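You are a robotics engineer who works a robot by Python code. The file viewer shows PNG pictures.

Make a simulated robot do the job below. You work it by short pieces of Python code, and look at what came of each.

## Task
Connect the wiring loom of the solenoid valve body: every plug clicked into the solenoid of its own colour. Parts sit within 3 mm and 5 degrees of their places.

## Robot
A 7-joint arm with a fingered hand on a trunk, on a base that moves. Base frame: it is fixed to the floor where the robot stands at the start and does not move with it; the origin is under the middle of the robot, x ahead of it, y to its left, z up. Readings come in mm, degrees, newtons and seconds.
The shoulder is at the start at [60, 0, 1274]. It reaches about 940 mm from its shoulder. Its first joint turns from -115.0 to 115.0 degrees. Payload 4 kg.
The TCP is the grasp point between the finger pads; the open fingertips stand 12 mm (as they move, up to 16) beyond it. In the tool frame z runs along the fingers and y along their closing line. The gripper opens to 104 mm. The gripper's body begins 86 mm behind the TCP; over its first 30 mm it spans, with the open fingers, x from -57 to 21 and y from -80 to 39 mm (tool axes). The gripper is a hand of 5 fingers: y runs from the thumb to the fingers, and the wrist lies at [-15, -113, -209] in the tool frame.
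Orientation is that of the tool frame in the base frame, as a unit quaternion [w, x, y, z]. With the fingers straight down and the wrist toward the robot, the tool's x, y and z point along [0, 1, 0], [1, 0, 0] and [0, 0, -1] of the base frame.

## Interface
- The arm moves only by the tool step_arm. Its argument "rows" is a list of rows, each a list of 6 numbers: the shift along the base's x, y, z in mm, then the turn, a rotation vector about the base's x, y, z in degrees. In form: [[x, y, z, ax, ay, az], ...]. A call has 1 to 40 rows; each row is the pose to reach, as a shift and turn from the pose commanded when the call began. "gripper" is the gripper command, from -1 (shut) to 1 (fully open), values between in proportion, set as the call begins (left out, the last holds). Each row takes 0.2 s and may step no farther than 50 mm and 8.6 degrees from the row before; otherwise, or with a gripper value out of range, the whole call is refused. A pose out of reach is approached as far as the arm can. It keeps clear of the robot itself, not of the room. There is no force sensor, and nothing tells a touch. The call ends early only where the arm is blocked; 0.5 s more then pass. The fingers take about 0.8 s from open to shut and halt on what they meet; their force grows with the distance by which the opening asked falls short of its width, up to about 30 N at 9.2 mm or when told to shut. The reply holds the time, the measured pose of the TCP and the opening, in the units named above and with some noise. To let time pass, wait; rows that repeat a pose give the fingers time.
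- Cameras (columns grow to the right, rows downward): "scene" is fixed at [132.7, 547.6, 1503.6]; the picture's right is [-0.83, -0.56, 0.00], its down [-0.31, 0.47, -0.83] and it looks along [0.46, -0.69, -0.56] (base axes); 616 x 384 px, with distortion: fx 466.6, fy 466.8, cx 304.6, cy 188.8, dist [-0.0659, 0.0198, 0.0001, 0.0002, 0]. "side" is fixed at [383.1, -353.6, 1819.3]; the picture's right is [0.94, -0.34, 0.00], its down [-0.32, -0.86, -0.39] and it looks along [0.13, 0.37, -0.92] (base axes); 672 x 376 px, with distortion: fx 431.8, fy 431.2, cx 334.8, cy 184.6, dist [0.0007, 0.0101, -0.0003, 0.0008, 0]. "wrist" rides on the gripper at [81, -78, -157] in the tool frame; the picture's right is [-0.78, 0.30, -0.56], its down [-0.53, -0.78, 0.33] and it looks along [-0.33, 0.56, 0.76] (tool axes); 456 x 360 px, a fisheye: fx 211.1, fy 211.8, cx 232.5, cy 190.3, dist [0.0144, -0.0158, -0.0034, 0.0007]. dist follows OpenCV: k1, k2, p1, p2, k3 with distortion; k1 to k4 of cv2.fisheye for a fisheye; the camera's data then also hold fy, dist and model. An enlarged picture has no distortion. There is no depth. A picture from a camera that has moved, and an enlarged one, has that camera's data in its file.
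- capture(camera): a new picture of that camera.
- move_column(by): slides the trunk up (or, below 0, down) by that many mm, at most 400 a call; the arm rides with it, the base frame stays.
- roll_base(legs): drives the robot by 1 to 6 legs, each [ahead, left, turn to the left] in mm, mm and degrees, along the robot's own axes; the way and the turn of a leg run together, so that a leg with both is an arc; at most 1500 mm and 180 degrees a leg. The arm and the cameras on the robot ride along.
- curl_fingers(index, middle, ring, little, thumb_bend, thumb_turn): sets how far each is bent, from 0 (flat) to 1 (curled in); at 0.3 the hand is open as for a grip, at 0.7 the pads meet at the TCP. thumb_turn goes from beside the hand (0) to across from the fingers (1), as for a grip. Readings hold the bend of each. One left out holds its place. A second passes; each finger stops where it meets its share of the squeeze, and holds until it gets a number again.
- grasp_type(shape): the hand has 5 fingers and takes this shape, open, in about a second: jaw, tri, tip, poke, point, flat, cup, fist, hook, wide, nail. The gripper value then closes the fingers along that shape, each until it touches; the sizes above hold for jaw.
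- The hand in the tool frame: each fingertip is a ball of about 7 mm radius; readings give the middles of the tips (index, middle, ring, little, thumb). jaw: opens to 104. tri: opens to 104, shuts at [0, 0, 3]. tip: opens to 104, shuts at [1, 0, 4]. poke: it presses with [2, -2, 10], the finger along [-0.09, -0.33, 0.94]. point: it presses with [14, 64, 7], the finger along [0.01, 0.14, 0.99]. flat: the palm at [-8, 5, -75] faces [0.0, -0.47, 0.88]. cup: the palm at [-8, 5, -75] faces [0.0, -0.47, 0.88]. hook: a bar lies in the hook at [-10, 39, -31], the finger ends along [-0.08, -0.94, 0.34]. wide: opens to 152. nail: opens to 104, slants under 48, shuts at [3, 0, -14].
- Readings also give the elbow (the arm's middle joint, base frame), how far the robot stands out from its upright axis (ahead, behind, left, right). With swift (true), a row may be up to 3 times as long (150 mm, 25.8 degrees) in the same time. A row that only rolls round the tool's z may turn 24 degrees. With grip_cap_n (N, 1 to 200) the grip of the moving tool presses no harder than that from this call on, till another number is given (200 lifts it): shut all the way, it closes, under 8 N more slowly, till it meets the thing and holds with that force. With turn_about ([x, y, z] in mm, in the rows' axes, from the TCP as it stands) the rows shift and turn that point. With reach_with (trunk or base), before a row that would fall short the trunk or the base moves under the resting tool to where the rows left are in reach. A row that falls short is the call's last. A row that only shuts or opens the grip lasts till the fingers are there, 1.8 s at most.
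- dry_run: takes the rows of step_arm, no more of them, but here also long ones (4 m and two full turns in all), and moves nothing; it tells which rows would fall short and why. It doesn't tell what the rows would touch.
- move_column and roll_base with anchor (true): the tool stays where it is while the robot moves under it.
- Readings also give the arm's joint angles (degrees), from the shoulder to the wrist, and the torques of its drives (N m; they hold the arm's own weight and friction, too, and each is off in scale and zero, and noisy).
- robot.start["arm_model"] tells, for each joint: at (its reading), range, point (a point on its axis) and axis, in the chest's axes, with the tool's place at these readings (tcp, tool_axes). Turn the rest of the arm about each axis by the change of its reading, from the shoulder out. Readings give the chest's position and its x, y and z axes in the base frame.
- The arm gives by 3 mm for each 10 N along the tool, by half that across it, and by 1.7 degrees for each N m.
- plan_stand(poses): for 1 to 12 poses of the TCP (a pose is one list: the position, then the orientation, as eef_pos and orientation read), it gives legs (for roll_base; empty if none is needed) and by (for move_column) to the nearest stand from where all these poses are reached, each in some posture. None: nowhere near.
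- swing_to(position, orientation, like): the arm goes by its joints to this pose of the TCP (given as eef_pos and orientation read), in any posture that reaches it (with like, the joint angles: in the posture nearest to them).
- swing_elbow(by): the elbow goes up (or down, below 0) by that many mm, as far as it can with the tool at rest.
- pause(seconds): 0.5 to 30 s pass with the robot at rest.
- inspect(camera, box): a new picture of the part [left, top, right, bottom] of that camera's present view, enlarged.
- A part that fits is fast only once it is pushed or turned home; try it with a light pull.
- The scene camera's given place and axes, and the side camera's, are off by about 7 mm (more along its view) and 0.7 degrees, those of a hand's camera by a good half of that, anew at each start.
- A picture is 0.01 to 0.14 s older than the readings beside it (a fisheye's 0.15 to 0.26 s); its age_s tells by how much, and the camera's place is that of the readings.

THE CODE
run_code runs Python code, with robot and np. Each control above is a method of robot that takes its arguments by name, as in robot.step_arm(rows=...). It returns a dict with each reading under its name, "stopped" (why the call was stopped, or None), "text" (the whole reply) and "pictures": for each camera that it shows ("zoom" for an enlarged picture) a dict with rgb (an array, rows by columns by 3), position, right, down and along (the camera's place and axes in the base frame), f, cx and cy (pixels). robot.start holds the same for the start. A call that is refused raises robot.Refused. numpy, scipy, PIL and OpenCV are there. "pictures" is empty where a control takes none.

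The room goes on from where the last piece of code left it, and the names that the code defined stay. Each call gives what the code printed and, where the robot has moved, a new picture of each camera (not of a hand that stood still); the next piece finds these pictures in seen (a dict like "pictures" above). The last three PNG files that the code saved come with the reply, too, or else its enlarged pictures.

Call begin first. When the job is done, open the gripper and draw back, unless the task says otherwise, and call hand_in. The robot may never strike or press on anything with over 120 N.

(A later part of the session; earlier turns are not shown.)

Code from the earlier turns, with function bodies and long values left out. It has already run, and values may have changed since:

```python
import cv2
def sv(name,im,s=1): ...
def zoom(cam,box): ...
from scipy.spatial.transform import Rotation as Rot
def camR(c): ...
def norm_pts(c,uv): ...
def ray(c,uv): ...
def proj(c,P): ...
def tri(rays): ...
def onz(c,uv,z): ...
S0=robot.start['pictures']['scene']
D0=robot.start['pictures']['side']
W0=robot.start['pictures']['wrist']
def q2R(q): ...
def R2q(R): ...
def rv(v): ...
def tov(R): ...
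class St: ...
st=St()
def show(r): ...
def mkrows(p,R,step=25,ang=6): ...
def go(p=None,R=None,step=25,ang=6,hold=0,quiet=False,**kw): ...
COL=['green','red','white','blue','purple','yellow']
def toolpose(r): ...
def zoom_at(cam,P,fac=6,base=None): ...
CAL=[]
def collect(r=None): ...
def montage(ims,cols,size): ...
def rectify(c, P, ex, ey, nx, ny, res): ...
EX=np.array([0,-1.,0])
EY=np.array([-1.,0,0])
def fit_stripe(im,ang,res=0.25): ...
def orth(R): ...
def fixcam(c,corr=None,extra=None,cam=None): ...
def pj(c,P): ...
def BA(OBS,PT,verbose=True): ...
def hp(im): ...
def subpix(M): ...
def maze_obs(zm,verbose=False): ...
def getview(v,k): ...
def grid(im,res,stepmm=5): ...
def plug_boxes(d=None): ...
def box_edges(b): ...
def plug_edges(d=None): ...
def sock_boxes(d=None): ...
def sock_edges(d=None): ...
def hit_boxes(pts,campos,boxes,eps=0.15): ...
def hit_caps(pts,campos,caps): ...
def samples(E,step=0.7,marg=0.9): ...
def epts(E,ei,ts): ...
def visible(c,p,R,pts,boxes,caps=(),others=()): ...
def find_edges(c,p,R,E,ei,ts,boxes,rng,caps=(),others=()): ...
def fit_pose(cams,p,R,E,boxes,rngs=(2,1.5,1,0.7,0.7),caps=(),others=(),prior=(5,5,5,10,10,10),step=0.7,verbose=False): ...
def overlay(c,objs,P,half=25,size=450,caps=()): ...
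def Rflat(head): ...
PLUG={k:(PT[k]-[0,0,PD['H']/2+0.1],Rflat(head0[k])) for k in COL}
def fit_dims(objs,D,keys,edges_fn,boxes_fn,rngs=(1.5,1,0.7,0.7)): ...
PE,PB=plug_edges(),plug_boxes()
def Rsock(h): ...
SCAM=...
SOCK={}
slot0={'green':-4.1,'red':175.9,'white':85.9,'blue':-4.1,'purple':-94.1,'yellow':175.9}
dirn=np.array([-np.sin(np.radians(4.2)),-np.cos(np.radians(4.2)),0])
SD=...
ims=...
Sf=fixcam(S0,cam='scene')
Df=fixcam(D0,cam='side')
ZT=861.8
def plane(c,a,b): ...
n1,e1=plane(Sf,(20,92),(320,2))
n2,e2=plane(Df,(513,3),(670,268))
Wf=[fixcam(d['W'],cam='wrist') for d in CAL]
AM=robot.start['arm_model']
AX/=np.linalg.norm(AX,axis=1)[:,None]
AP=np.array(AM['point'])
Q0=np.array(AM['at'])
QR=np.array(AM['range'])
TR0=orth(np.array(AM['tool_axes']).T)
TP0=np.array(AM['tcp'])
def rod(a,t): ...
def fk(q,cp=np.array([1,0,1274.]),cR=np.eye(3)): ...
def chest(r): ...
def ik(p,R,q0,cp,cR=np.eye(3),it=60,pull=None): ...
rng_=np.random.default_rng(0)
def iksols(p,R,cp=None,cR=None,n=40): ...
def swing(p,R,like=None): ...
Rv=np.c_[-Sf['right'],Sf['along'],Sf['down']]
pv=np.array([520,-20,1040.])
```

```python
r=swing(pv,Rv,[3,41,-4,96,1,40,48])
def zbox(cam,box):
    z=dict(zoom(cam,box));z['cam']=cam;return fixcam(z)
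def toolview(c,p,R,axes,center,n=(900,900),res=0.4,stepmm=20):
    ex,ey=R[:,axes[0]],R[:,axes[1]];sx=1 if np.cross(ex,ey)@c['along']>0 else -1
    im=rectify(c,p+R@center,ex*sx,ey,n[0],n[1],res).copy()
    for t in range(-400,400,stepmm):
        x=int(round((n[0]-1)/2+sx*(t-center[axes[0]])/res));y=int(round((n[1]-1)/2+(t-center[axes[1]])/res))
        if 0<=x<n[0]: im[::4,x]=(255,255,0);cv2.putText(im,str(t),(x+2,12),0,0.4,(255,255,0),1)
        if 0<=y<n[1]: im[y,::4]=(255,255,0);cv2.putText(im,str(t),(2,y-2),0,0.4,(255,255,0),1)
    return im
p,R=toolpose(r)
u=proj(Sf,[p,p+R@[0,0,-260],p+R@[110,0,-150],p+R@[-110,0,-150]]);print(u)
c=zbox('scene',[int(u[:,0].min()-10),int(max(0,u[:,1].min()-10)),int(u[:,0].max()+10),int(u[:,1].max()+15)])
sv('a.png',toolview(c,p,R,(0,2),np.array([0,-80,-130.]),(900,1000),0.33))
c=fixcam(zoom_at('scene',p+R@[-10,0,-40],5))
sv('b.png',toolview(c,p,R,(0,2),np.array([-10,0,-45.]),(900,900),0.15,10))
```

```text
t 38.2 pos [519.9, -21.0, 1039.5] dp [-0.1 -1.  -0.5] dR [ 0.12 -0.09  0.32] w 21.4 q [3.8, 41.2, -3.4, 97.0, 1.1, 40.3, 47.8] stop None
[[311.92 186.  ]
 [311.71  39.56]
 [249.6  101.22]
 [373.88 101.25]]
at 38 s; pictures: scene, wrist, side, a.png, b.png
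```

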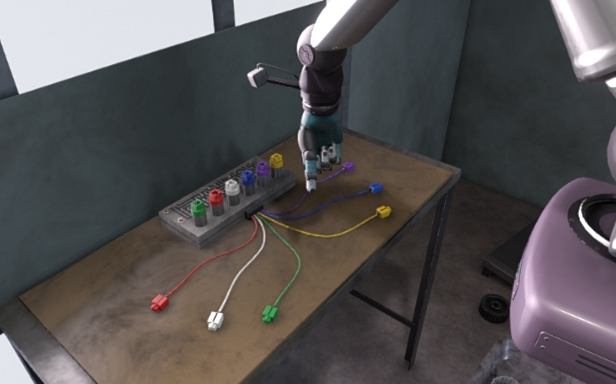

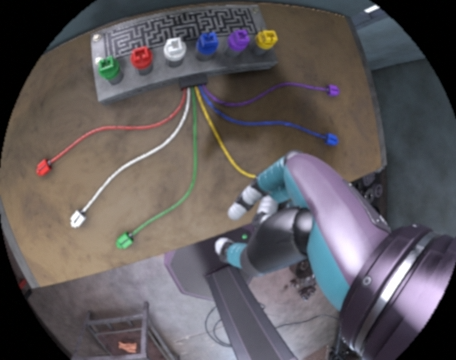

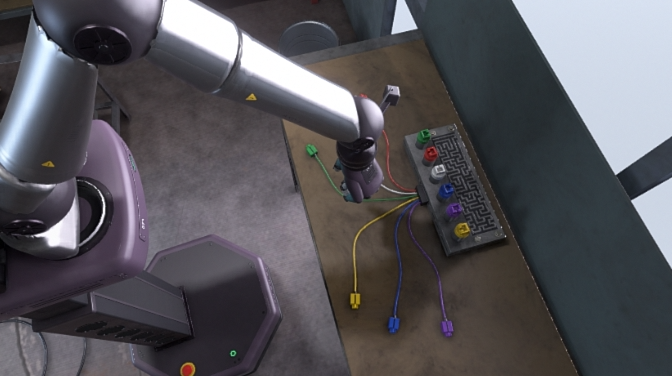

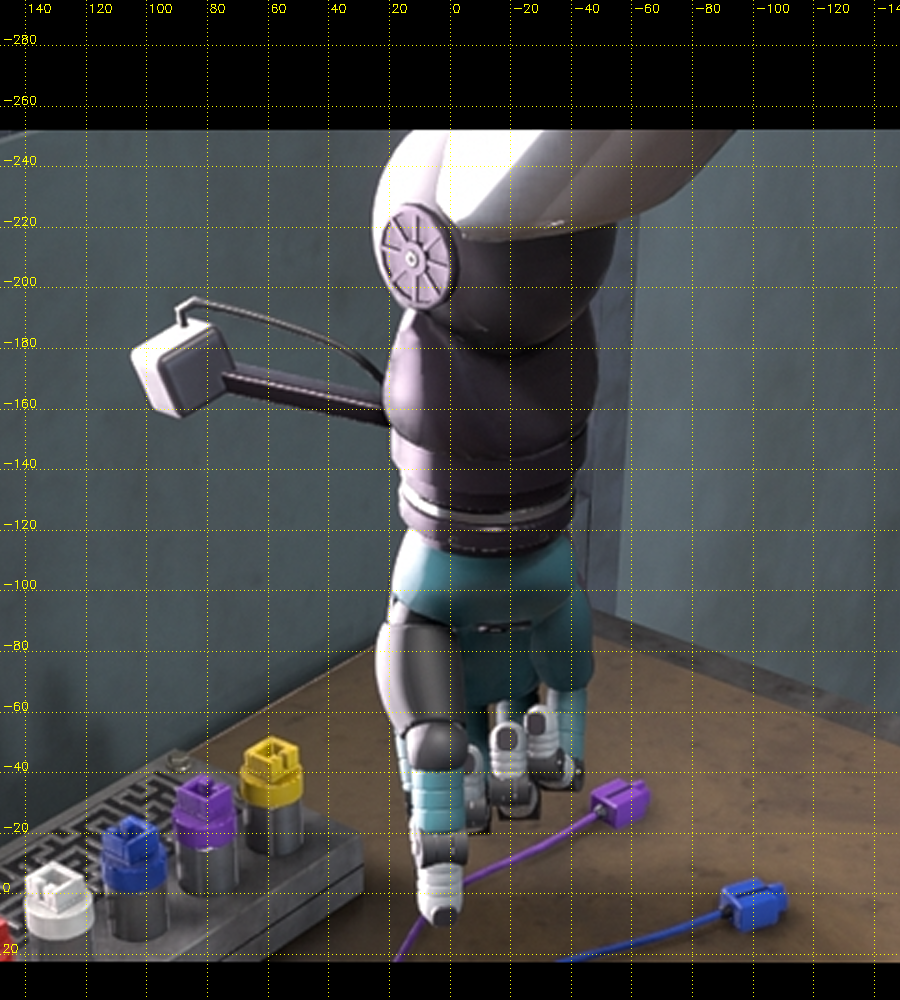

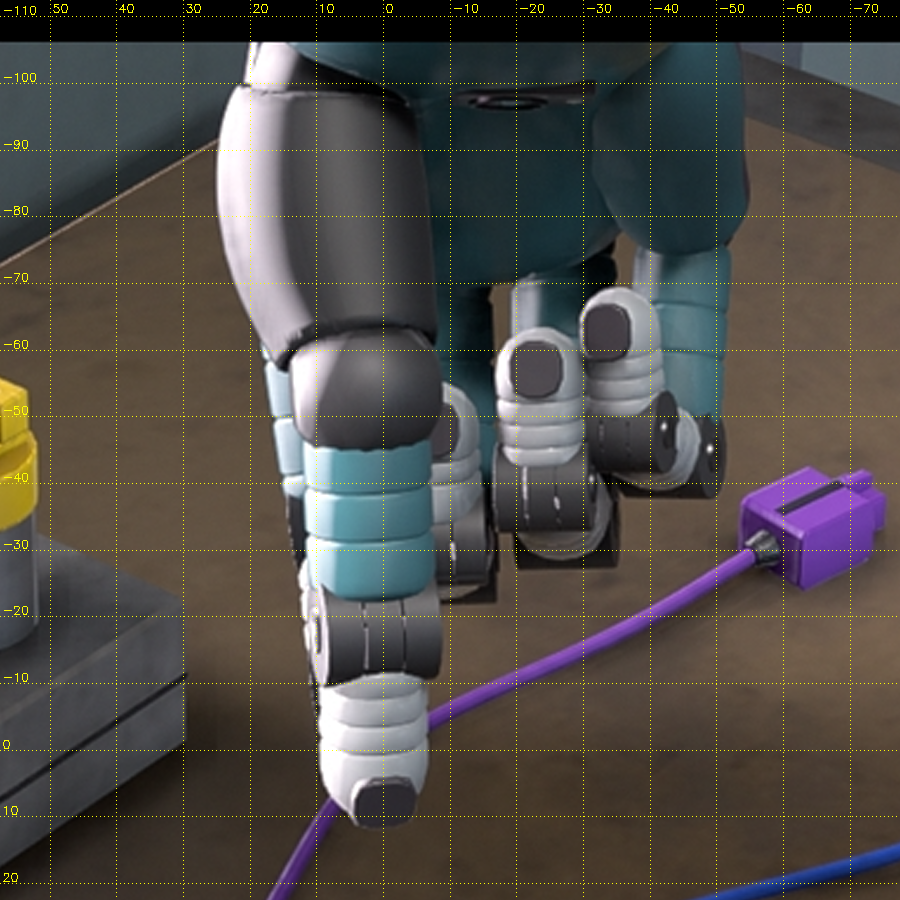

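```python
HS=np.array([[1,-33,-15,10],[1,-37,-32,10],[2,-40,-50,12],[6,-39,-66,15],[8,-38,-82,17],[3,27,-12,8.5],[5,32,-24,8],[7,37,-35,9],[10,35,-55,9],[12,33,-75,10],
[-8,32,-33,11],[-9,18,-31,8],[-9,5,-31,10],[-28,28,-37,11],[-24,0,-39,10],[-46,18,-45,10],[-37,-3,-47,9],[-46,20,-62,8],[5,10,-90,20],[-35,10,-88,20],[0,-25,-105,22],[-32,-25,-105,22],
[-15,-50,-125,30],[-15,-71,-153,34],[-15,-92,-181,34],[-15,-113,-209,42],[85,-81,-167,21],[78,-87,-180,6],[55,-78,-160,8],[30,-75,-156,8]],float)
BX=np.array([np.cos(np.radians(4.2)),-np.sin(np.radians(4.2)),0]);BY=np.array([np.sin(np.radians(4.2)),np.cos(np.radians(4.2)),0]);RB=np.c_[BX,BY,[0,0,1]]
OB=(SOCK['white'][0]+SOCK['blue'][0])/2*[1,1,0]
done=[]
def boxd(P,lo,hi):
    q=np.maximum(np.array(lo)-P,P-np.array(hi));return np.linalg.norm(np.maximum(q,0),axis=1)+np.minimum(q.max(1),0)
def envd(P,skip=None,done_=None):
    L=(P-OB)@RB;D={}
    D['table']=boxd(L,[-310,-480,700],[135,495,ZT]);D['body']=boxd(L,[-32,-151,800],[103,151,903]);D['grom']=boxd(L,[-50,-25,800],[-30,25,887])
    D['board']=boxd(L,[136,-490,700],[170,500,1214])
    for k in COL:
        s=(SOCK[k][0]-OB)@RB;rr=np.linalg.norm(L[:,:2]-s[:2],axis=1)
        top=979 if (k in (done if done_ is None else done_) and k!=skip) else 951
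        def cyl(r,t): 
            a=rr-r;b=L[:,2]-t;return np.hypot(np.maximum(a,0),np.maximum(b,0))+np.minimum(np.maximum(a,b),0)
        D[k]=np.minimum(cyl(15,939),cyl(12,top if top==951 else 973))
    return D
def clear(p,R,q=None,cp=None,cR=np.eye(3),skip=None,done_=None):
    P=p+HS[:,:3]@R.T;r=HS[:,3].copy()
    if q is not None:
        pts=fk(q,cp,cR)[2]
        A=np.r_[np.linspace(pts[5],pts[3],10),np.linspace(pts[3],pts[1],6)];P=np.r_[P,A];r=np.r_[r,np.linspace(42,55,10),np.full(6,60)]
    D=envd(P,skip,done_);best=min(((D[k]-r).min(),k,int((D[k]-r).argmin())) for k in D)
    return round(float(best[0]),1),best[1],best[2]
PIN=np.array([0.3,-1.0,3.5])   # pinch point in the tool frame
def Rgrasp(al,opt):
    s,c=np.sin(np.radians(al)),np.cos(np.radians(al));z=np.array([s,0,-c]);y=np.array([0,1.,0])*(1 if opt=='A' else -1)
    return np.c_[np.cross(y,z),y,z]   # tool axes in the plug frame
SEAT=11.0
def tool_for(pp,Rp,al,opt,g=np.array([-2,0,1.])):
    R=Rp@Rgrasp(al,opt);return pp+Rp@g-R@PIN,R
def seated(k): return SOCK[k][0]+[0,0,SEAT],SOCK[k][1]
for k in COL: PLUG[k]=(np.array([*PLUG[k][0][:2],869.8]),Rflat(np.degrees(np.arctan2(PLUG[k][1][1,0],PLUG[k][1][0,0]))))
cp,cR=chest(st.last)
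for k in COL:
    for opt,al in [('A',54),('B',42)]:
        out=[]
        for nm,(pp,Rp),a in [('pick',PLUG[k],al),('ins',seated(k),al),('ins90',seated(k),90)]:
            p,R=tool_for(pp,Rp,a,opt);S=[s for s in iksols(p,R,n=14) if clear(p,R,s[1],cp)[0]>=clear(p,R)[0]-0.1]
            print(k,opt,nm,clear(p,R),clear(p,R,skip=k,done_=COL),(round(S[0][0]),S[0][1].round()) if S else None)
```

```text
green A pick (7.4, 'table', 5) (7.4, 'table', 5) (18, array([  3.,  91.,   7.,  47.,  23.,  97., 138.]))
green A ins (-44.5, 'board', 25) (-44.5, 'board', 25) None
green A ins90 (21.2, 'red', 0) (-0.4, 'red', 0) None
green B pick (4.1, 'table', 15) (4.1, 'table', 15) (51, array([ 53.,  98.,  51., 101.,  16.,  -1., -68.]))
green B ins (-54.5, 'board', 25) (-54.5, 'board', 25) None
green B ins90 (20.6, 'red', 5) (1.1, 'red', 5) None
red A pick (-21.5, 'body', 26) (-21.5, 'body', 26) None
red A ins (18.8, 'green', 0) (-0.9, 'green', 0) (58, array([ -3.,  72.,  17.,  67.,  93., -57.,  -4.]))
red A ins90 (20.5, 'white', 5) (-0.4, 'green', 0) (17, array([ -2.,  92.,  50.,  19.,  94., -91., -64.]))
red B pick (4.1, 'table', 15) (4.1, 'table', 15) (66, array([-22.,  85., -25.,  68., -53., -49., 103.]))
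red B ins (15.6, 'green', 5) (-0.4, 'white', 0) (66, array([  3.,  70., -12.,  75., -73., -49., -16.]))
red B ins90 (20.6, 'green', 5) (-0.4, 'white', 0) None
white A pick (-19.5, 'body', 26) (-19.5, 'body', 26) None
white A ins (-17.8, 'board', 25) (-17.8, 'board', 25) None
white A ins90 (-18.0, 'board', 25) (-18.0, 'board', 25) None
white B pick (4.1, 'table', 15) (4.1, 'table', 15) (60, array([ 33.,  95.,  50.,  82.,  13.,  12., -56.]))
white B ins (20.1, 'white', 5) (15.6, 'red', 12) (57, array([-30.,  81., -38.,  59., -38.,  30.,  47.]))
white B ins90 (24.0, 'white', 5) (24.0, 'white', 5) (67, array([  7.,  65.,   3.,  69., -11.,   9.,   7.]))
blue A pick (7.4, 'table', 5) (7.4, 'table', 5) (71, array([  2.,  81., -15.,  80., -92.,  44.,  94.]))
blue A ins (-44.5, 'board', 25) (-44.5, 'board', 25) None
blue A ins90 (20.5, 'white', 5) (-0.4, 'purple', 0) None
blue B pick (4.1, 'table', 15) (4.1, 'table', 15) None
blue B ins (-54.5, 'board', 25) (-54.5, 'board', 25) None
blue B ins90 (20.6, 'purple', 5) (-0.4, 'white', 0) (28, array([-14.,  89., -54.,  30.,  19.,  73.,  95.]))
purple A pick (7.4, 'table', 5) (7.4, 'table', 5) (63, array([ 11.,  85., -12.,  65.,  72., -37., -94.]))
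purple A ins (19.1, 'yellow', 15) (0.7, 'yellow', 14) (50, array([ 41.,  82.,  34.,  52.,  25.,  34., -43.]))
purple A ins90 (23.9, 'purple', 5) (23.9, 'purple', 5) (65, array([ 16.,  66.,   2.,  67.,  25.,  12., -34.]))
purple B pick (4.1, 'table', 15) (4.1, 'table', 15) None
purple B ins (-18.3, 'board', 25) (-18.3, 'board', 25) None
purple B ins90 (-18.0, 'board', 25) (-18.0, 'board', 25) None
yellow A pick (7.4, 'table', 5) (7.4, 'table', 5) (53, array([-37.,  96., -47.,  99.,  98., -13., -60.]))
yellow A ins (18.8, 'purple', 0) (-0.9, 'purple', 0) (67, array([ 20.,  71.,  21.,  73.,  76., -48.,  -6.]))
yellow A ins90 (21.2, 'purple', 0) (-0.4, 'purple', 0) (31, array([ 17.,  86.,  40.,  33.,  99., -79., -70.]))
yellow B pick (4.1, 'table', 15) (4.1, 'table', 15) (22, array([  16.,   90.,    8.,   49.,  -34.,   93., -142.]))
yellow B ins (15.6, 'purple', 5) (3.4, 'purple', 5) (58, array([  29.,   75.,    0.,   60., -103.,  -55.,   -7.]))
yellow B ins90 (20.6, 'purple', 5) (1.1, 'purple', 5) None
at 38 s; pictures: none, as the robot has not moved
```

```python
PIN=np.array([0,-0.7,3.4])
k='blue'
poses=[tool_for(*PLUG[k],54,'A'),tool_for(*seated(k),90,'A'),tool_for(*seated(k),75,'A')]
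for bx,by,bz in [(0,0,0),(110,0,0),(110,-100,0),(110,-200,0),(110,-100,-100),(110,-200,-100),(110,-300,-100),(110,100,-100),(110,0,-100)]:
    cp=np.array([bx,by,1274.+bz]);o=[]
    for p,R in poses:
        S=[s for s in iksols(p,R,cp,np.eye(3),n=14) if s[2][2]>1150]
        o.append((round(S[0][0]),S[0][1].round().astype(int).tolist()) if S else None)
    print(bx,by,bz,o)
```

```text
0 0 0 [(63, [10, 80, -4, 80, -101, 52, 92]), None, None]
110 0 0 [(52, [2, 78, -16, 100, 70, -46, -62]), (51, [36, 76, 36, 56, 0, 64, -108]), (28, [29, 87, 41, 32, -8, 87, -96])]
110 -100 0 [(49, [-52, 105, -54, 103, 22, 12, 35]), (61, [28, 73, 35, 64, 4, 54, -103]), (40, [23, 82, 36, 44, 0, 75, -91])]
110 -200 0 [(51, [-52, 90, -39, 101, -31, 28, 82]), (65, [15, 69, 27, 67, 16, 48, -102]), (46, [12, 78, 27, 48, 12, 68, -89])]
110 -100 -100 [(38, [-49, 86, -56, 114, -14, 10, 54]), (53, [38, 70, 58, 67, -18, 62, -85]), (34, [23, 70, 33, 48, 6, 81, -88])]
110 -200 -100 [(40, [-67, 90, -60, 112, 19, 26, 31]), (62, [21, 62, 39, 69, 4, 53, -89]), (40, [10, 67, 23, 52, 18, 75, -86])]
110 -300 -100 [(47, [-33, 61, -5, 105, -63, 64, 97]), (65, [13, 64, 44, 67, -3, 49, -77]), (45, [2, 68, 26, 49, 17, 70, -78])]
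110 100 -100 [(49, [-11, 82, -53, 103, 42, -14, -24]), (31, [46, 78, 56, 43, -19, 84, -102]), None]
110 0 -100 [(41, [-35, 91, -60, 111, -19, -2, 54]), (45, [37, 66, 38, 59, 2, 70, -103]), (23, [25, 73, 21, 37, 13, 92, -98])]
at 38 s; pictures: none, as the robot has not moved
```

```python
print([onz(Sf,u,0) for u in [(494,308),(490,372),(520,350),(484,272),(411,368)]])
W0f=fixcam(W0,cam='wrist')
print([onz(W0f,u,0) for u in [(130,295),(182,320),(105,345),(203,316),(155,268),(37,175)]])
im=rectify(W0f,[300,-200,0],EX,EY,800,600,2.5).copy()
def mark(im,P,r,col,c0=(300,-200),res=2.5):
    cv2.circle(im,(int(im.shape[1]/2-(P[1]-c0[1])/res),int(im.shape[0]/2-(P[0]-c0[0])/res)),int(r/res),col,1)
im2=rectify(Df,[300,-200,0],EX,EY,800,600,2.5).copy()
for m in (im,im2): mark(m,(3,0),276,(255,255,0));mark(m,(110,-150),276,(0,255,0))
sv('a.png',np.clip(np.hstack([im,im2])*1.5,0,255).astype(np.uint8))
```

```text
[array([ 231.12, -974.93,    0.  ]), array([ 151.98, -661.93,    0.  ]), array([  84.51, -822.23,    0.  ]), array([  332.47, -1161.76,     0.  ]), array([ 400.32, -514.82,    0.  ])]
[array([ 177.67, -443.49,    0.  ]), array([ 157.04, -821.48,    0.  ]), array([-203.36, -414.65,    0.  ]), array([ 232.97, -957.92,    0.  ]), array([ 407.16, -519.4 ,    0.  ]), array([481.23, 469.92,   0.  ])]
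at 38 s; pictures: a.png
```

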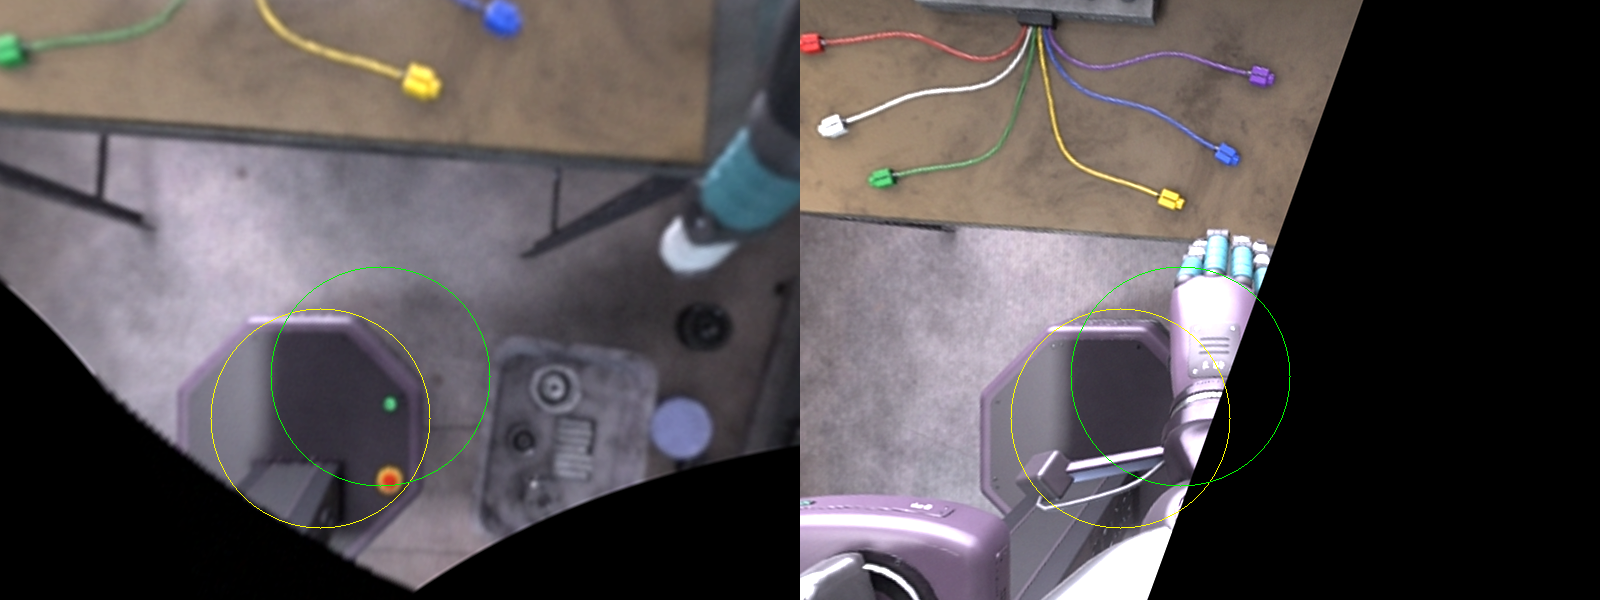

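```python
def sync(r):
    st.p,st.R=toolpose(r);st.last=r
go([470,-20,1080])
r=robot.roll_base(legs=[[110,-70,0]]);print(r['text']);sync(r)
cp,cR=chest(r)
p,R=tool_for(*PLUG['blue'],54,'A')
for s in iksols(p+[0,0,60],R,n=30)[:14]: print(round(s[0]),s[1].round(),s[2].round(),clear(p+[0,0,60],R,s[1],cp))
p,R=tool_for(*seated('blue'),85,'A')
for s in iksols(p,R,n=20)[:6]: print(round(s[0]),s[1].round(),s[2].round())
```

```text
t 39.4 pos [468.4, -20.0, 1079.5] dp [-1.6  0.  -0.5] dR [ 0.12 -0.09  0.32] w 21.4 q [3.7, 30.5, -4.1, 107.3, 0.8, 40.6, 47.2] stop None
t: 41.0
eef_pos: [578.7, -87.4, 1078.1]
orientation: [-0.286, 0.91, 0.287, -0.091]
grip_width: 21.4
shape: tip
bend: [0.61, 0.93, 0.95, 0.96, 0.62, 1.0]
fingertips: [[-0.3, 17.8, 4.2], [-8.9, -2.9, -46.4], [-25.1, -7.3, -54.8], [-35.8, -8.1, -61.9], [-0.4, -19.3, 2.5]]
joint angles: [3.7, 30.6, -4.1, 107.2, 0.8, 40.8, 47.2]
joint torques: [0.0, -14.28, 0.47, -5.53, 0.06, -0.01, 0.0]
elbow: [347.8, -81.0, 1575.5]
trunk travel left (down, up): [-854.0, 136.0]
robot x, y, heading: [112.0, -65.5, 0.3]
stands out: [534.0, 276.0, 276.0, 276.0]
chest position: [111.7, -68.8, 1274.2]
chest axes: [[1.0, 0.0017, -0.0019], [-0.0017, 1.0, -0.0003], [0.0019, 0.0003, 1.0]]
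42 [-38.  86. -47. 110. -69.  14. 107.] [ 447.  145. 1301.] (67.1, 'table', 5)
42 [-48.  99. -59. 110.  42.   8.   6.] [ 403.  188. 1219.] (67.1, 'table', 5)
42 [-47.  98. -58. 110.  35.   7.  13.] [ 406.  187. 1224.] (67.1, 'table', 5)
42 [-47.  98. -58. 110.  32.   7.  15.] [ 407.  186. 1226.] (67.1, 'table', 5)
42 [-31.  80. -40. 110.  98. -22. -67.] [ 465.  110. 1337.] (67.1, 'table', 5)
42 [-46.  96. -57. 110.  17.   6.  29.] [ 412.  183. 1235.] (67.1, 'table', 5)
42 [-35.  82. -44. 110. -77.  18. 111.] [ 457.  129. 1320.] (67.1, 'table', 5)
42 [-29.  78. -38. 110.  96. -25. -66.] [ 469.  101. 1346.] (67.1, 'table', 5)
42 [-47.  98. -58. 110.  33.   7.  15.] [ 407.  186. 1225.] (67.1, 'table', 5)
42 [-46.  96. -56. 110.  14.   6.  32.] [ 413.  182. 1236.] (67.1, 'table', 5)
42 [-42.  91. -52. 110. -41.   7.  83.] [ 429.  169. 1266.] (67.1, 'table', 5)
42 [-40.  89. -50. 110. -57.  10.  97.] [ 437.  159. 1281.] (67.1, 'table', 5)
42 [-43.  92. -53. 110. -33.   7.  76.] [ 426.  172. 1260.] (67.1, 'table', 5)
42 [-42.  91. -52. 110. -45.   8.  87.] [ 430.  167. 1269.] (67.1, 'table', 5)
52 [ 31.  77.  40.  57.  -4.  63. -98.] [ 464. -244. 1351.]
51 [  24.   73.   24.   57.   14.   64. -106.] [ 477. -206. 1375.]
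49 [  19.   72.   13.   57.   26.   66. -112.] [ 485. -177. 1384.]
47 [ 39.  88.  67.  57. -36.  68. -83.] [ 442. -290. 1283.]
46 [ 40.  90.  71.  57. -40.  69. -82.] [ 439. -293. 1273.]
41 [ 42.  97.  83.  57. -54.  74. -77.] [ 431. -299. 1232.]
at 41 s; pictures: scene, wrist, side
```

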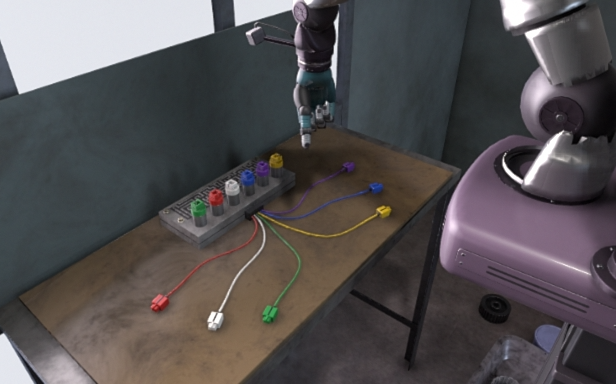

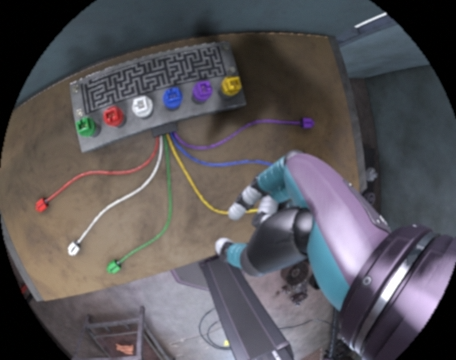

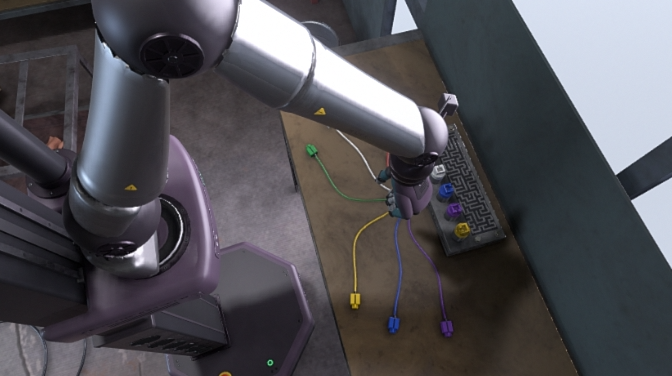

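```python
def interp(w0,w1,n):
    v=tov(w1[1]@w0[1].T)
    return [(w0[0]+(w1[0]-w0[0])*t,rv(v*t)@w0[1]) for t in np.arange(1,n+1)/n]
def follow(q,W,cp,cR=np.eye(3),verbose=True,gain=True):
    q=np.array(q,float);worst=(999,);mm=999;mx=0
    for a,b in zip(W[:-1],W[1:]):
        n=int(max(np.linalg.norm(b[0]-a[0])/15,np.linalg.norm(tov(b[1]@a[1].T))/4,1))+1
        for p,R in interp(a,b,n):
            pull=q.copy();pull[2]*=0.9
            q2,ok=ik(p,R,q,cp,cR,it=30,pull=pull if gain else None)
            if not ok: 
                if verbose: print('fail',p,q2.round())
                return None
            mx=max(mx,abs(q2-q).max());q=q2;worst=min(worst,clear(p,R,q,cp,cR));mm=min(mm,(q-QR[:,0]).min(),(QR[:,1]-q).min())
        if verbose: print(b[0].round(),q.round(),'clear',worst,'margin',round(mm),'maxstep',round(mx))
        worst=(999,)
    return q
pk=tool_for(*PLUG['blue'],54,'A');ins=tool_for(*seated('blue'),85,'A')
Rv1=tool_for(*PLUG['blue'],0,'A')[1]
W=[ins,(ins[0]+[-30,0,30],ins[1]),(np.array([600,-180,980.]),rv([0,0,58])@Rv1),(np.array([560,-250,960.]),Rv1),(pk[0]+[10,20,50],pk[1]),pk]
q=follow([24,73,24,57,14,64,-106],W,cp,cR)
```

```text
[708. -89. 997.] [  26.   65.   22.   67.   18.   62. -108.] clear (31.2, 'white', 5) margin 52 maxstep 4
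[ 600. -180.  980.] [  58.   54.   36.  113.   59.    6. -125.] clear (55.1, 'blue', 5) margin 39 maxstep 6
[ 560. -250.  960.] [ 73.  67.  52. 123.  39. -47. -71.] clear (95.9, 'yellow', 13) margin 29 maxstep 6
[ 541. -283.  923.] [ 24.  72.  22. 107.  64. -80. -79.] clear (57.1, 'table', 5) margin 29 maxstep 6
[ 531. -303.  873.] [ 23.  78.  16. 103.  61. -76. -74.] clear (7.1, 'table', 5) margin 29 maxstep 6
at 41 s; pictures: none, as the robot has not moved
```

```python
def swingcheck(q1):
    cp,cR=chest(st.last);q0=np.array(st.last['joint angles']);w=(999,)
    for t in np.linspace(0,1,30):
        q=q0+(q1-q0)*t;p,R,_,_=fk(q,cp,cR);w=min(w,clear(p,R,q,cp,cR))
    return w
def safeswing(p,R,like,minc=40):
    cp,cR=chest(st.last);q1,ok=ik(p,R,like,cp,cR);w=swingcheck(q1);print('swing',q1.round(),ok,w)
    assert ok and w[0]>minc
    return swing(p,R,q1)
def wid(w): return float(np.clip(w/104*2-1,-1,1))
r=safeswing(pk[0]+[0,0,130],pk[1],[10,60,-5,103,67,-58,-68])
r=go(pk[0]+[0,0,28],pk[1],step=15,hold=3,gripper=wid(34));print(r['fingertips'])
def fingercaps(r,pad=1.0):
    p,R=toolpose(r);F=np.array(r['fingertips']);i,t=F[0],F[4]
    di=np.array([0,i[1]-17,0]);dt=np.array([0,t[1]+18.5,0])
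    L=[(i,np.array([3,27,-12])+di*.85,8),(np.array([3,27,-12])+di*.85,np.array([7,37,-35])+di*.5,9),(np.array([7,37,-35])+di*.5,[12,33,-75],10),
       (t,np.array([1,-33,-15])+dt*.8,9),(np.array([1,-33,-15])+dt*.8,np.array([2,-40,-50])+dt*.4,11),(np.array([5,-40,-58])+dt*.4,[8,-38,-82],16),
       ([-8,32,-33],[-9,5,-31],10),([-9,5,-31],F[1],8),([-28,28,-37],[-24,0,-39],10),([-46,18,-45],[-37,-3,-47],9),([-8,32,-33],[-8,33,-75],9),([-28,28,-37],[-28,30,-75],9),([-46,18,-45],[-46,22,-75],9),
       ([5,10,-90],[-35,10,-88],20),([0,-25,-105],[-32,-25,-105],22),([-15,-50,-125],[-15,-113,-209],34),([85,-81,-167],[85,-81,-168],18)]
    return [(p+R@np.array(a,float),p+R@np.array(b,float),rr+pad) for a,b,rr in L]
def armcaps(r):
    pts=fk(r['joint angles'],*chest(r))[2];return [(pts[5],pts[3],50),(pts[3],pts[1],65)]
def look(P,cams=('scene','side','wrist'),r=None):
    r=r or st.last;out=[]
    for cam in cams:
        if cam!='wrist' and hit_caps(np.array([P],float),(Sf if cam=='scene' else Df)['position'],armcaps(r))[0]: print(cam,'hidden by arm');continue
        if cam=='wrist':
            base=fixcam(robot.capture(camera='wrist')['pictures']['wrist'],cam='wrist');z=zoom_at(cam,P,5,base)
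        else: z=zoom_at(cam,P,6,Sf if cam=='scene' else Df)
        if z is not None: out.append(fixcam(z))
    return out
def tipmarks(im,c,P,half,size,r):
    p,R=toolpose(r);sc=c['f']/((np.array(P)-c['position'])@c['along']);uv0=pj(c,P)[0];k=size/(2*half*sc)
    for i,rad in ((0,7),(4,8)):
        Q=p+R@np.array(r['fingertips'][i]);u=(pj(c,Q)[0]-uv0)*k+size/2
        cv2.circle(im,(int(u[0]*16),int(u[1]*16)),int(16*rad*k*c['f']/((Q-c['position'])@c['along'])),(255,255,0),1,cv2.LINE_AA,4)
    return im
def sheet(cs,objs,P,half=40,size=640,name='a.png',tips=True,r=None):
    r=r or st.last;caps=fingercaps(r,0)
    ims=[overlay(c,objs,P,half,size,caps[:-1] if c['cam']=='wrist' else caps) for c in cs]
    if tips: ims=[tipmarks(im,c,P,half,size,r) for im,c in zip(ims,cs)]
    sv(name,montage(ims,len(ims),size))
CY=(0,255,255)
cs=look(PLUG['blue'][0]+[0,0,15]);sheet(cs,[(*PLUG['blue'],PE,PB,CY)],PLUG['blue'][0]+[0,0,15])
```

```text
swing [  6.  53.  -1. 116.  77. -58. -78.] True (58.0, 'yellow', 5)
t 44.1 pos [531.0, -303.9, 1002.3] dp [-0.03 -0.62 -0.5 ] dR [-0.03 -0.    0.03] w 21.4 q [4.5, 53.5, -2.3, 115.9, 77.5, -57.4, -77.5] stop None
t 46.2 pos [530.5, -304.5, 900.7] dp [-0.53 -1.22 -0.1 ] dR [-0.03 -0.    0.03] w 33.4 q [3.8, 71.3, -2.7, 106.5, 73.6, -59.1, -67.8] stop None
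[[0.3, 23.8, 4.2], [-8.9, -2.9, -46.4], [-25.1, -7.3, -54.8], [-35.8, -8.1, -61.9], [-0.1, -24.7, 3.5]]
at 46 s; pictures: scene, wrist, side, a.png
```

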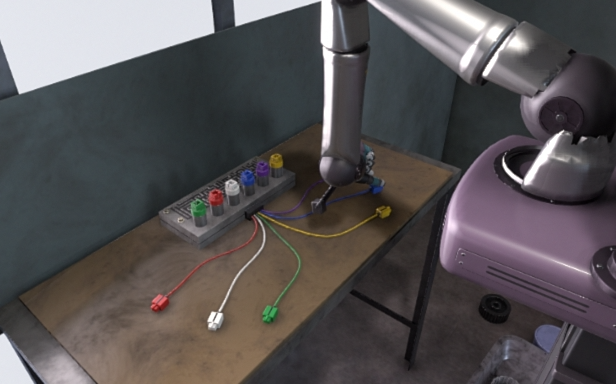

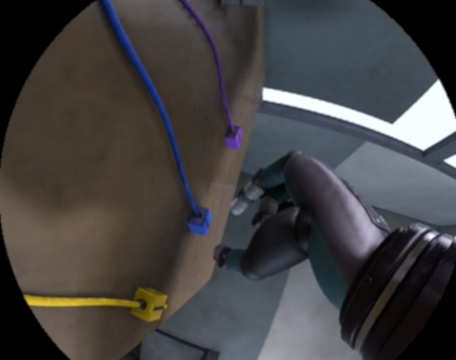

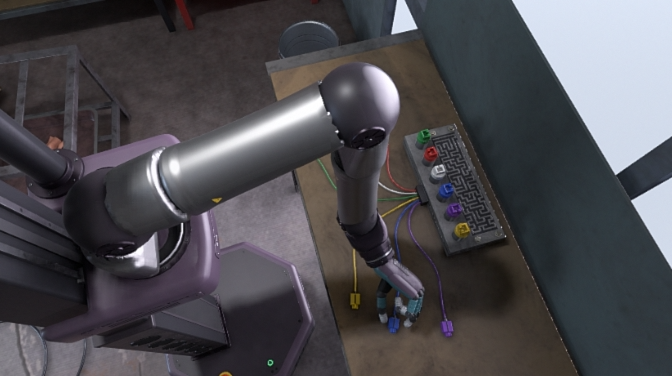

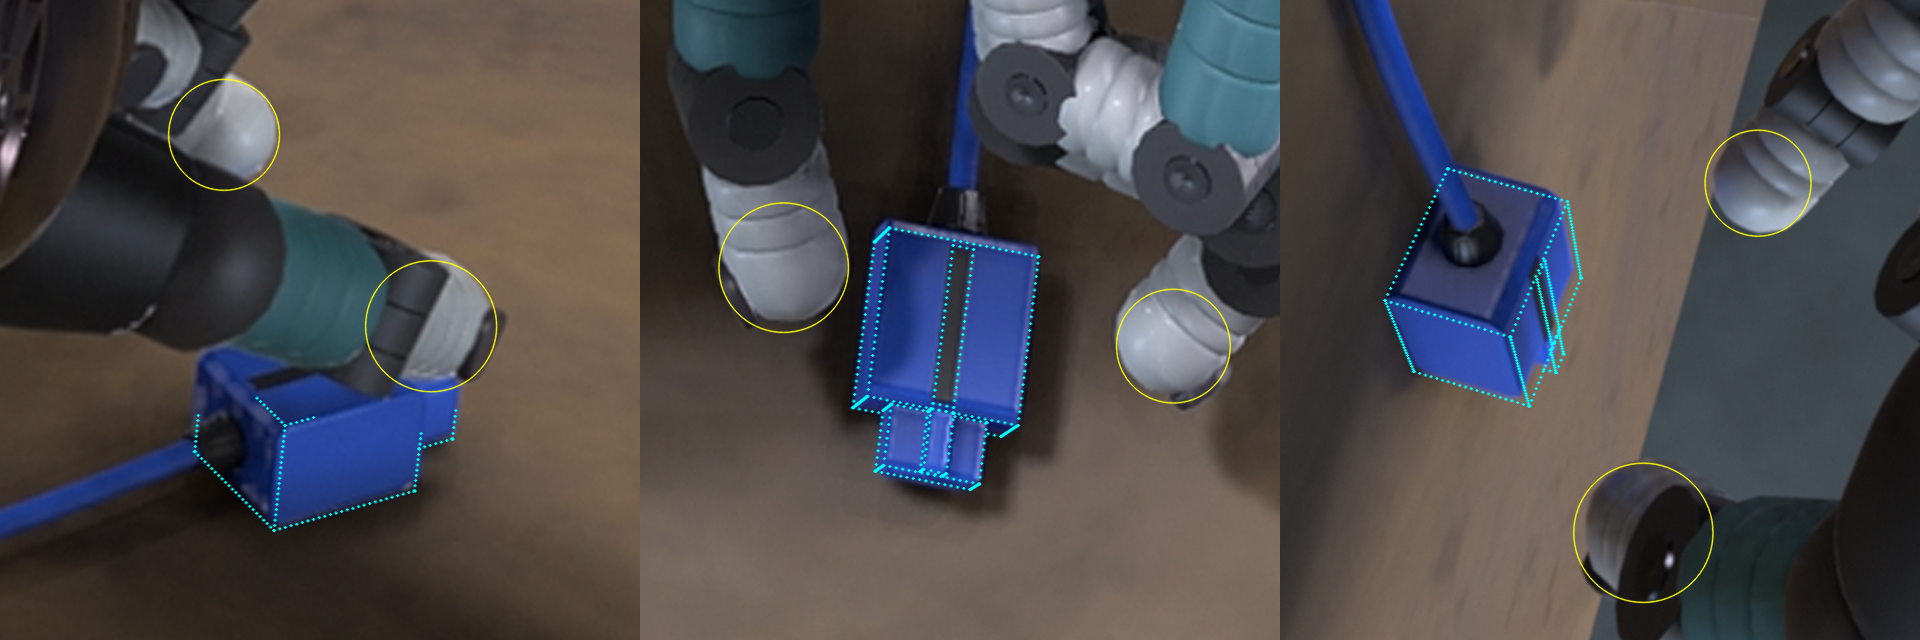

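```python
def goc(p,R,n=2,tol=0.5,**kw):
    # move, then trim out the measured error
    r=go(p,R,quiet=True,**kw)
    for i in range(n):
        pm,Rm=toolpose(r);e=p-pm;er=tov(R@Rm.T)
        if r['stopped'] or (np.linalg.norm(e)<tol and np.linalg.norm(er)<0.4) or np.linalg.norm(e)>4: break
        r=go(st.p+e*0.9,rv(er*0.9)@st.R,hold=1,quiet=True)
    pm,Rm=toolpose(r);print('t',r['t'],'pos',pm,'err',pm-p,tov(Rm@R.T),'w',r['grip_width'],'q',r['joint angles'],r['stopped'])
    return r
pk=tool_for(*PLUG['blue'],54,'A',np.array([-2.5,0,1.8]))
go(pk[0]+[0,0,8],pk[1],step=8,hold=1)
r=goc(*pk,step=4,hold=1)
cs=look(PLUG['blue'][0]);sheet(cs,[(*PLUG['blue'],PE,PB,CY)],PLUG['blue'][0])
```

```text
t 47.3 pos [531.6, -303.1, 882.7] dp [ 0.31 -0.25  1.1 ] dR [-0.05 -0.07 -0.11] w 33.4 q [3.8, 74.4, -2.7, 104.1, 73.4, -59.2, -66.9] stop None
t 49.2 pos [ 530.8 -303.4  873.6] err [-0.49 -0.55  0.  ] [-0.01 -0.05 -0.02] w 33.4 q [4.4, 75.8, -1.8, 103.1, 72.9, -60.1, -66.8] None
at 49 s; pictures: scene, wrist, side, a.png
```

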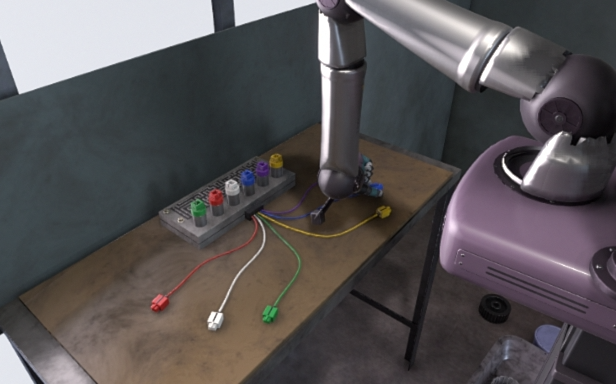

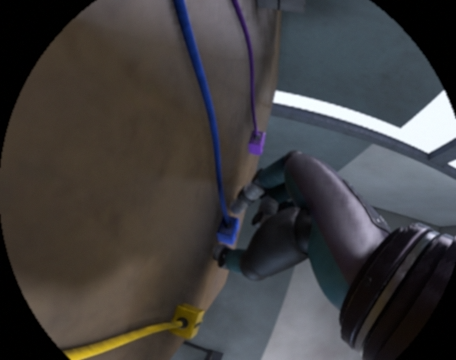

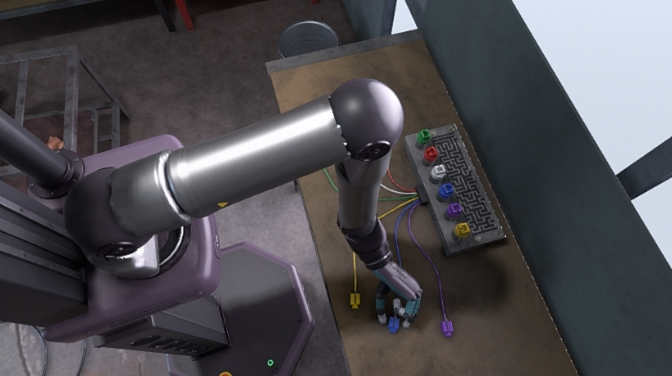

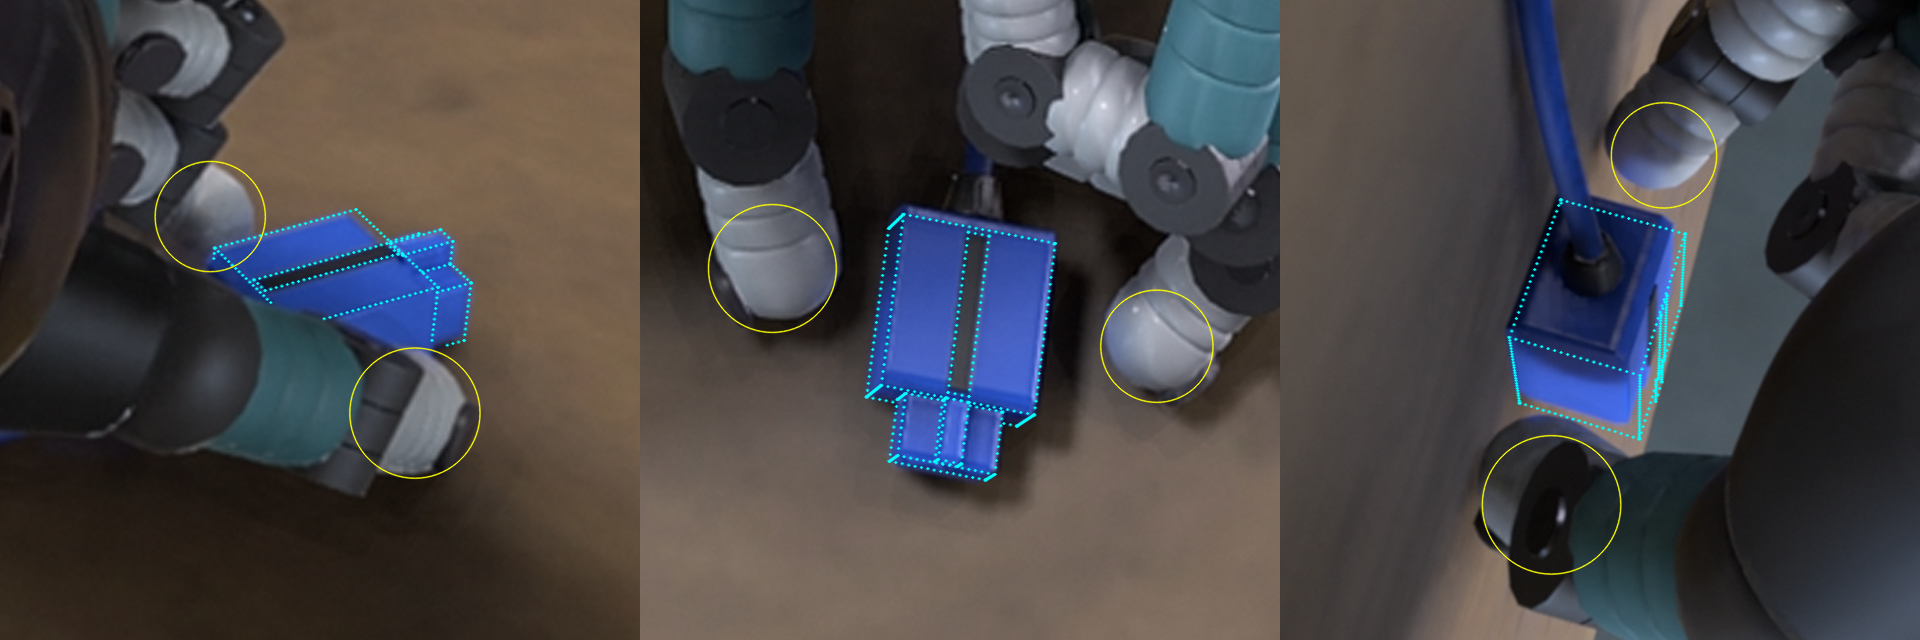

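```python
go(st.p+PLUG['blue'][1]@[1,0,-0.4],hold=1)
r=go(gripper=-1,grip_cap_n=10,hold=6);print(r['fingertips'],r['bend'])
cs=look(PLUG['blue'][0])
def fitplug(cs,p,R,r=None,others=(),rngs=(2,1.5,1,0.7,0.7),prior=(5,5,5,10,10,10)):
    r=r or st.last
    return fit_pose(cs,p,R,PE,PB,rngs=rngs,caps=fingercaps(r)[:-1],others=others,verbose=True,prior=prior)
def inhand(pp,Rp,r=None):
    r=r or st.last;p,R=toolpose(r);F=np.array(r['fingertips'])
    G=(R.T@(pp-p),R.T@Rp);z=G[1].T@[0,0,1]
    print('alpha %.1f'%np.degrees(np.arctan2(z[0],-z[2])),'tool y in plug',G[1].T@[0,1,0],'index',G[1].T@(F[0]-G[0]),'thumb',G[1].T@(F[4]-G[0]))
    return G
pp,Rp=fitplug(cs,*PLUG['blue']);G=inhand(pp,Rp)
sheet(cs,[(pp,Rp,PE,PB,CY)],pp)
```

```text
t 49.9 pos [530.3, -304.0, 873.3] dp [-0.91 -1.99  0.64] dR [-0.02 -0.13 -0.06] w 33.4 q [4.5, 75.9, -1.9, 103.1, 72.8, -60.1, -66.7] stop None
t 52.2 pos [531.4, -302.1, 872.9] dp [ 0.19 -0.09  0.24] dR [-0.02 -0.13 -0.06] w 14.1 q [4.5, 75.9, -1.9, 103.1, 72.8, -60.1, -66.7] stop None
[[0.1, 13.1, 4.7], [-9.2, -4.0, -58.2], [-25.0, -6.5, -64.4], [-37.2, -5.9, -69.8], [-0.2, -15.9, 2.5]] [0.64, 1.0, 1.0, 1.0, 0.64, 1.0]
fit d [0.15 0.6  0.41 2.37 0.19 0.8 ] rms 0.22 n [120, 246, 98]
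alpha 55.9 tool y in plug [0.01 1.   0.02] index [-1.43 13.71  0.13] thumb [ -3.48 -15.29   0.89]
at 52 s; pictures: scene, wrist, side, a.png
```

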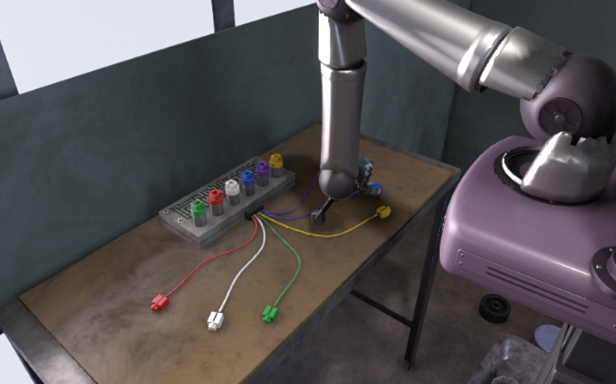

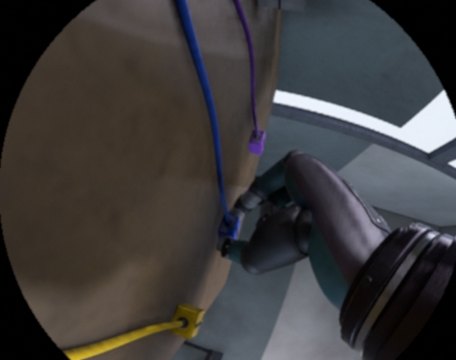

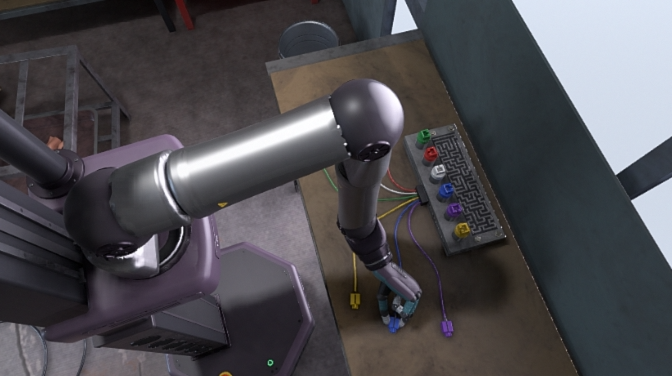

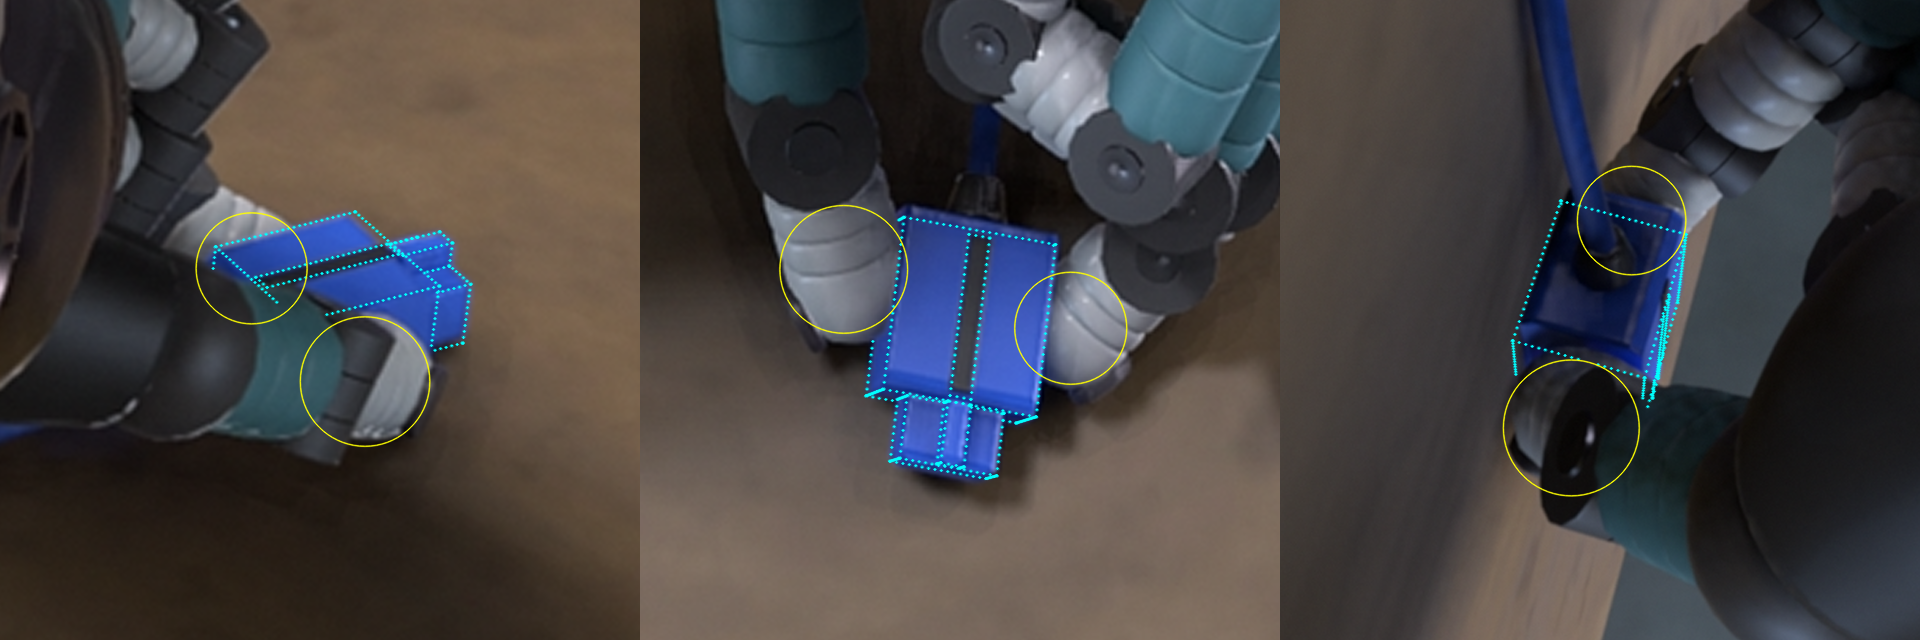

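```python
def measure(G,others=(),half=40,extra=[],show_=True,cams=('scene','side','wrist'),rngs=(2,1.5,1,0.7,0.7),name='a.png'):
    p,R=toolpose(st.last);pp,Rp=p+R@G[0],R@G[1]
    cs=look(pp+Rp@[5,0,0],cams);pp,Rp=fitplug(cs,pp,Rp,others=others,rngs=rngs);G=inhand(pp,Rp)
    st.cs=cs;st.plug=(pp,Rp)
    if show_: sheet(cs,[(pp,Rp,PE,PB,CY)]+extra,pp+Rp@[5,0,0],half,tips=False,name=name)
    return G
go(st.p+[4,8,30],step=8)
go([560,-255,950],Rv1,step=12,ang=5,hold=2)
G=measure(G)
```

```text
t 53.5 pos [535.8, -294.0, 902.7] dp [0.59 0.01 0.04] dR [-0.02 -0.13 -0.06] w 14.0 q [3.7, 70.9, -1.2, 106.2, 74.8, -60.2, -69.1] stop None
t 57.5 pos [559.5, -255.5, 949.3] dp [-0.5 -0.5 -0.7] dR [-0.1  -0.06 -0.02] w 14.0 q [42.9, 50.3, 17.8, 122.6, 20.2, -30.9, -26.5] stop None
fit d [ 0.16  2.    3.81  3.51  1.71 -1.53] rms 0.22 n [66, 144]
alpha 58.1 tool y in plug [-0.05  1.    0.03] index [ 1.88 14.68 -0.27] thumb [  2.38 -13.11  -1.02]
at 58 s; pictures: scene, wrist, side, a.png
```

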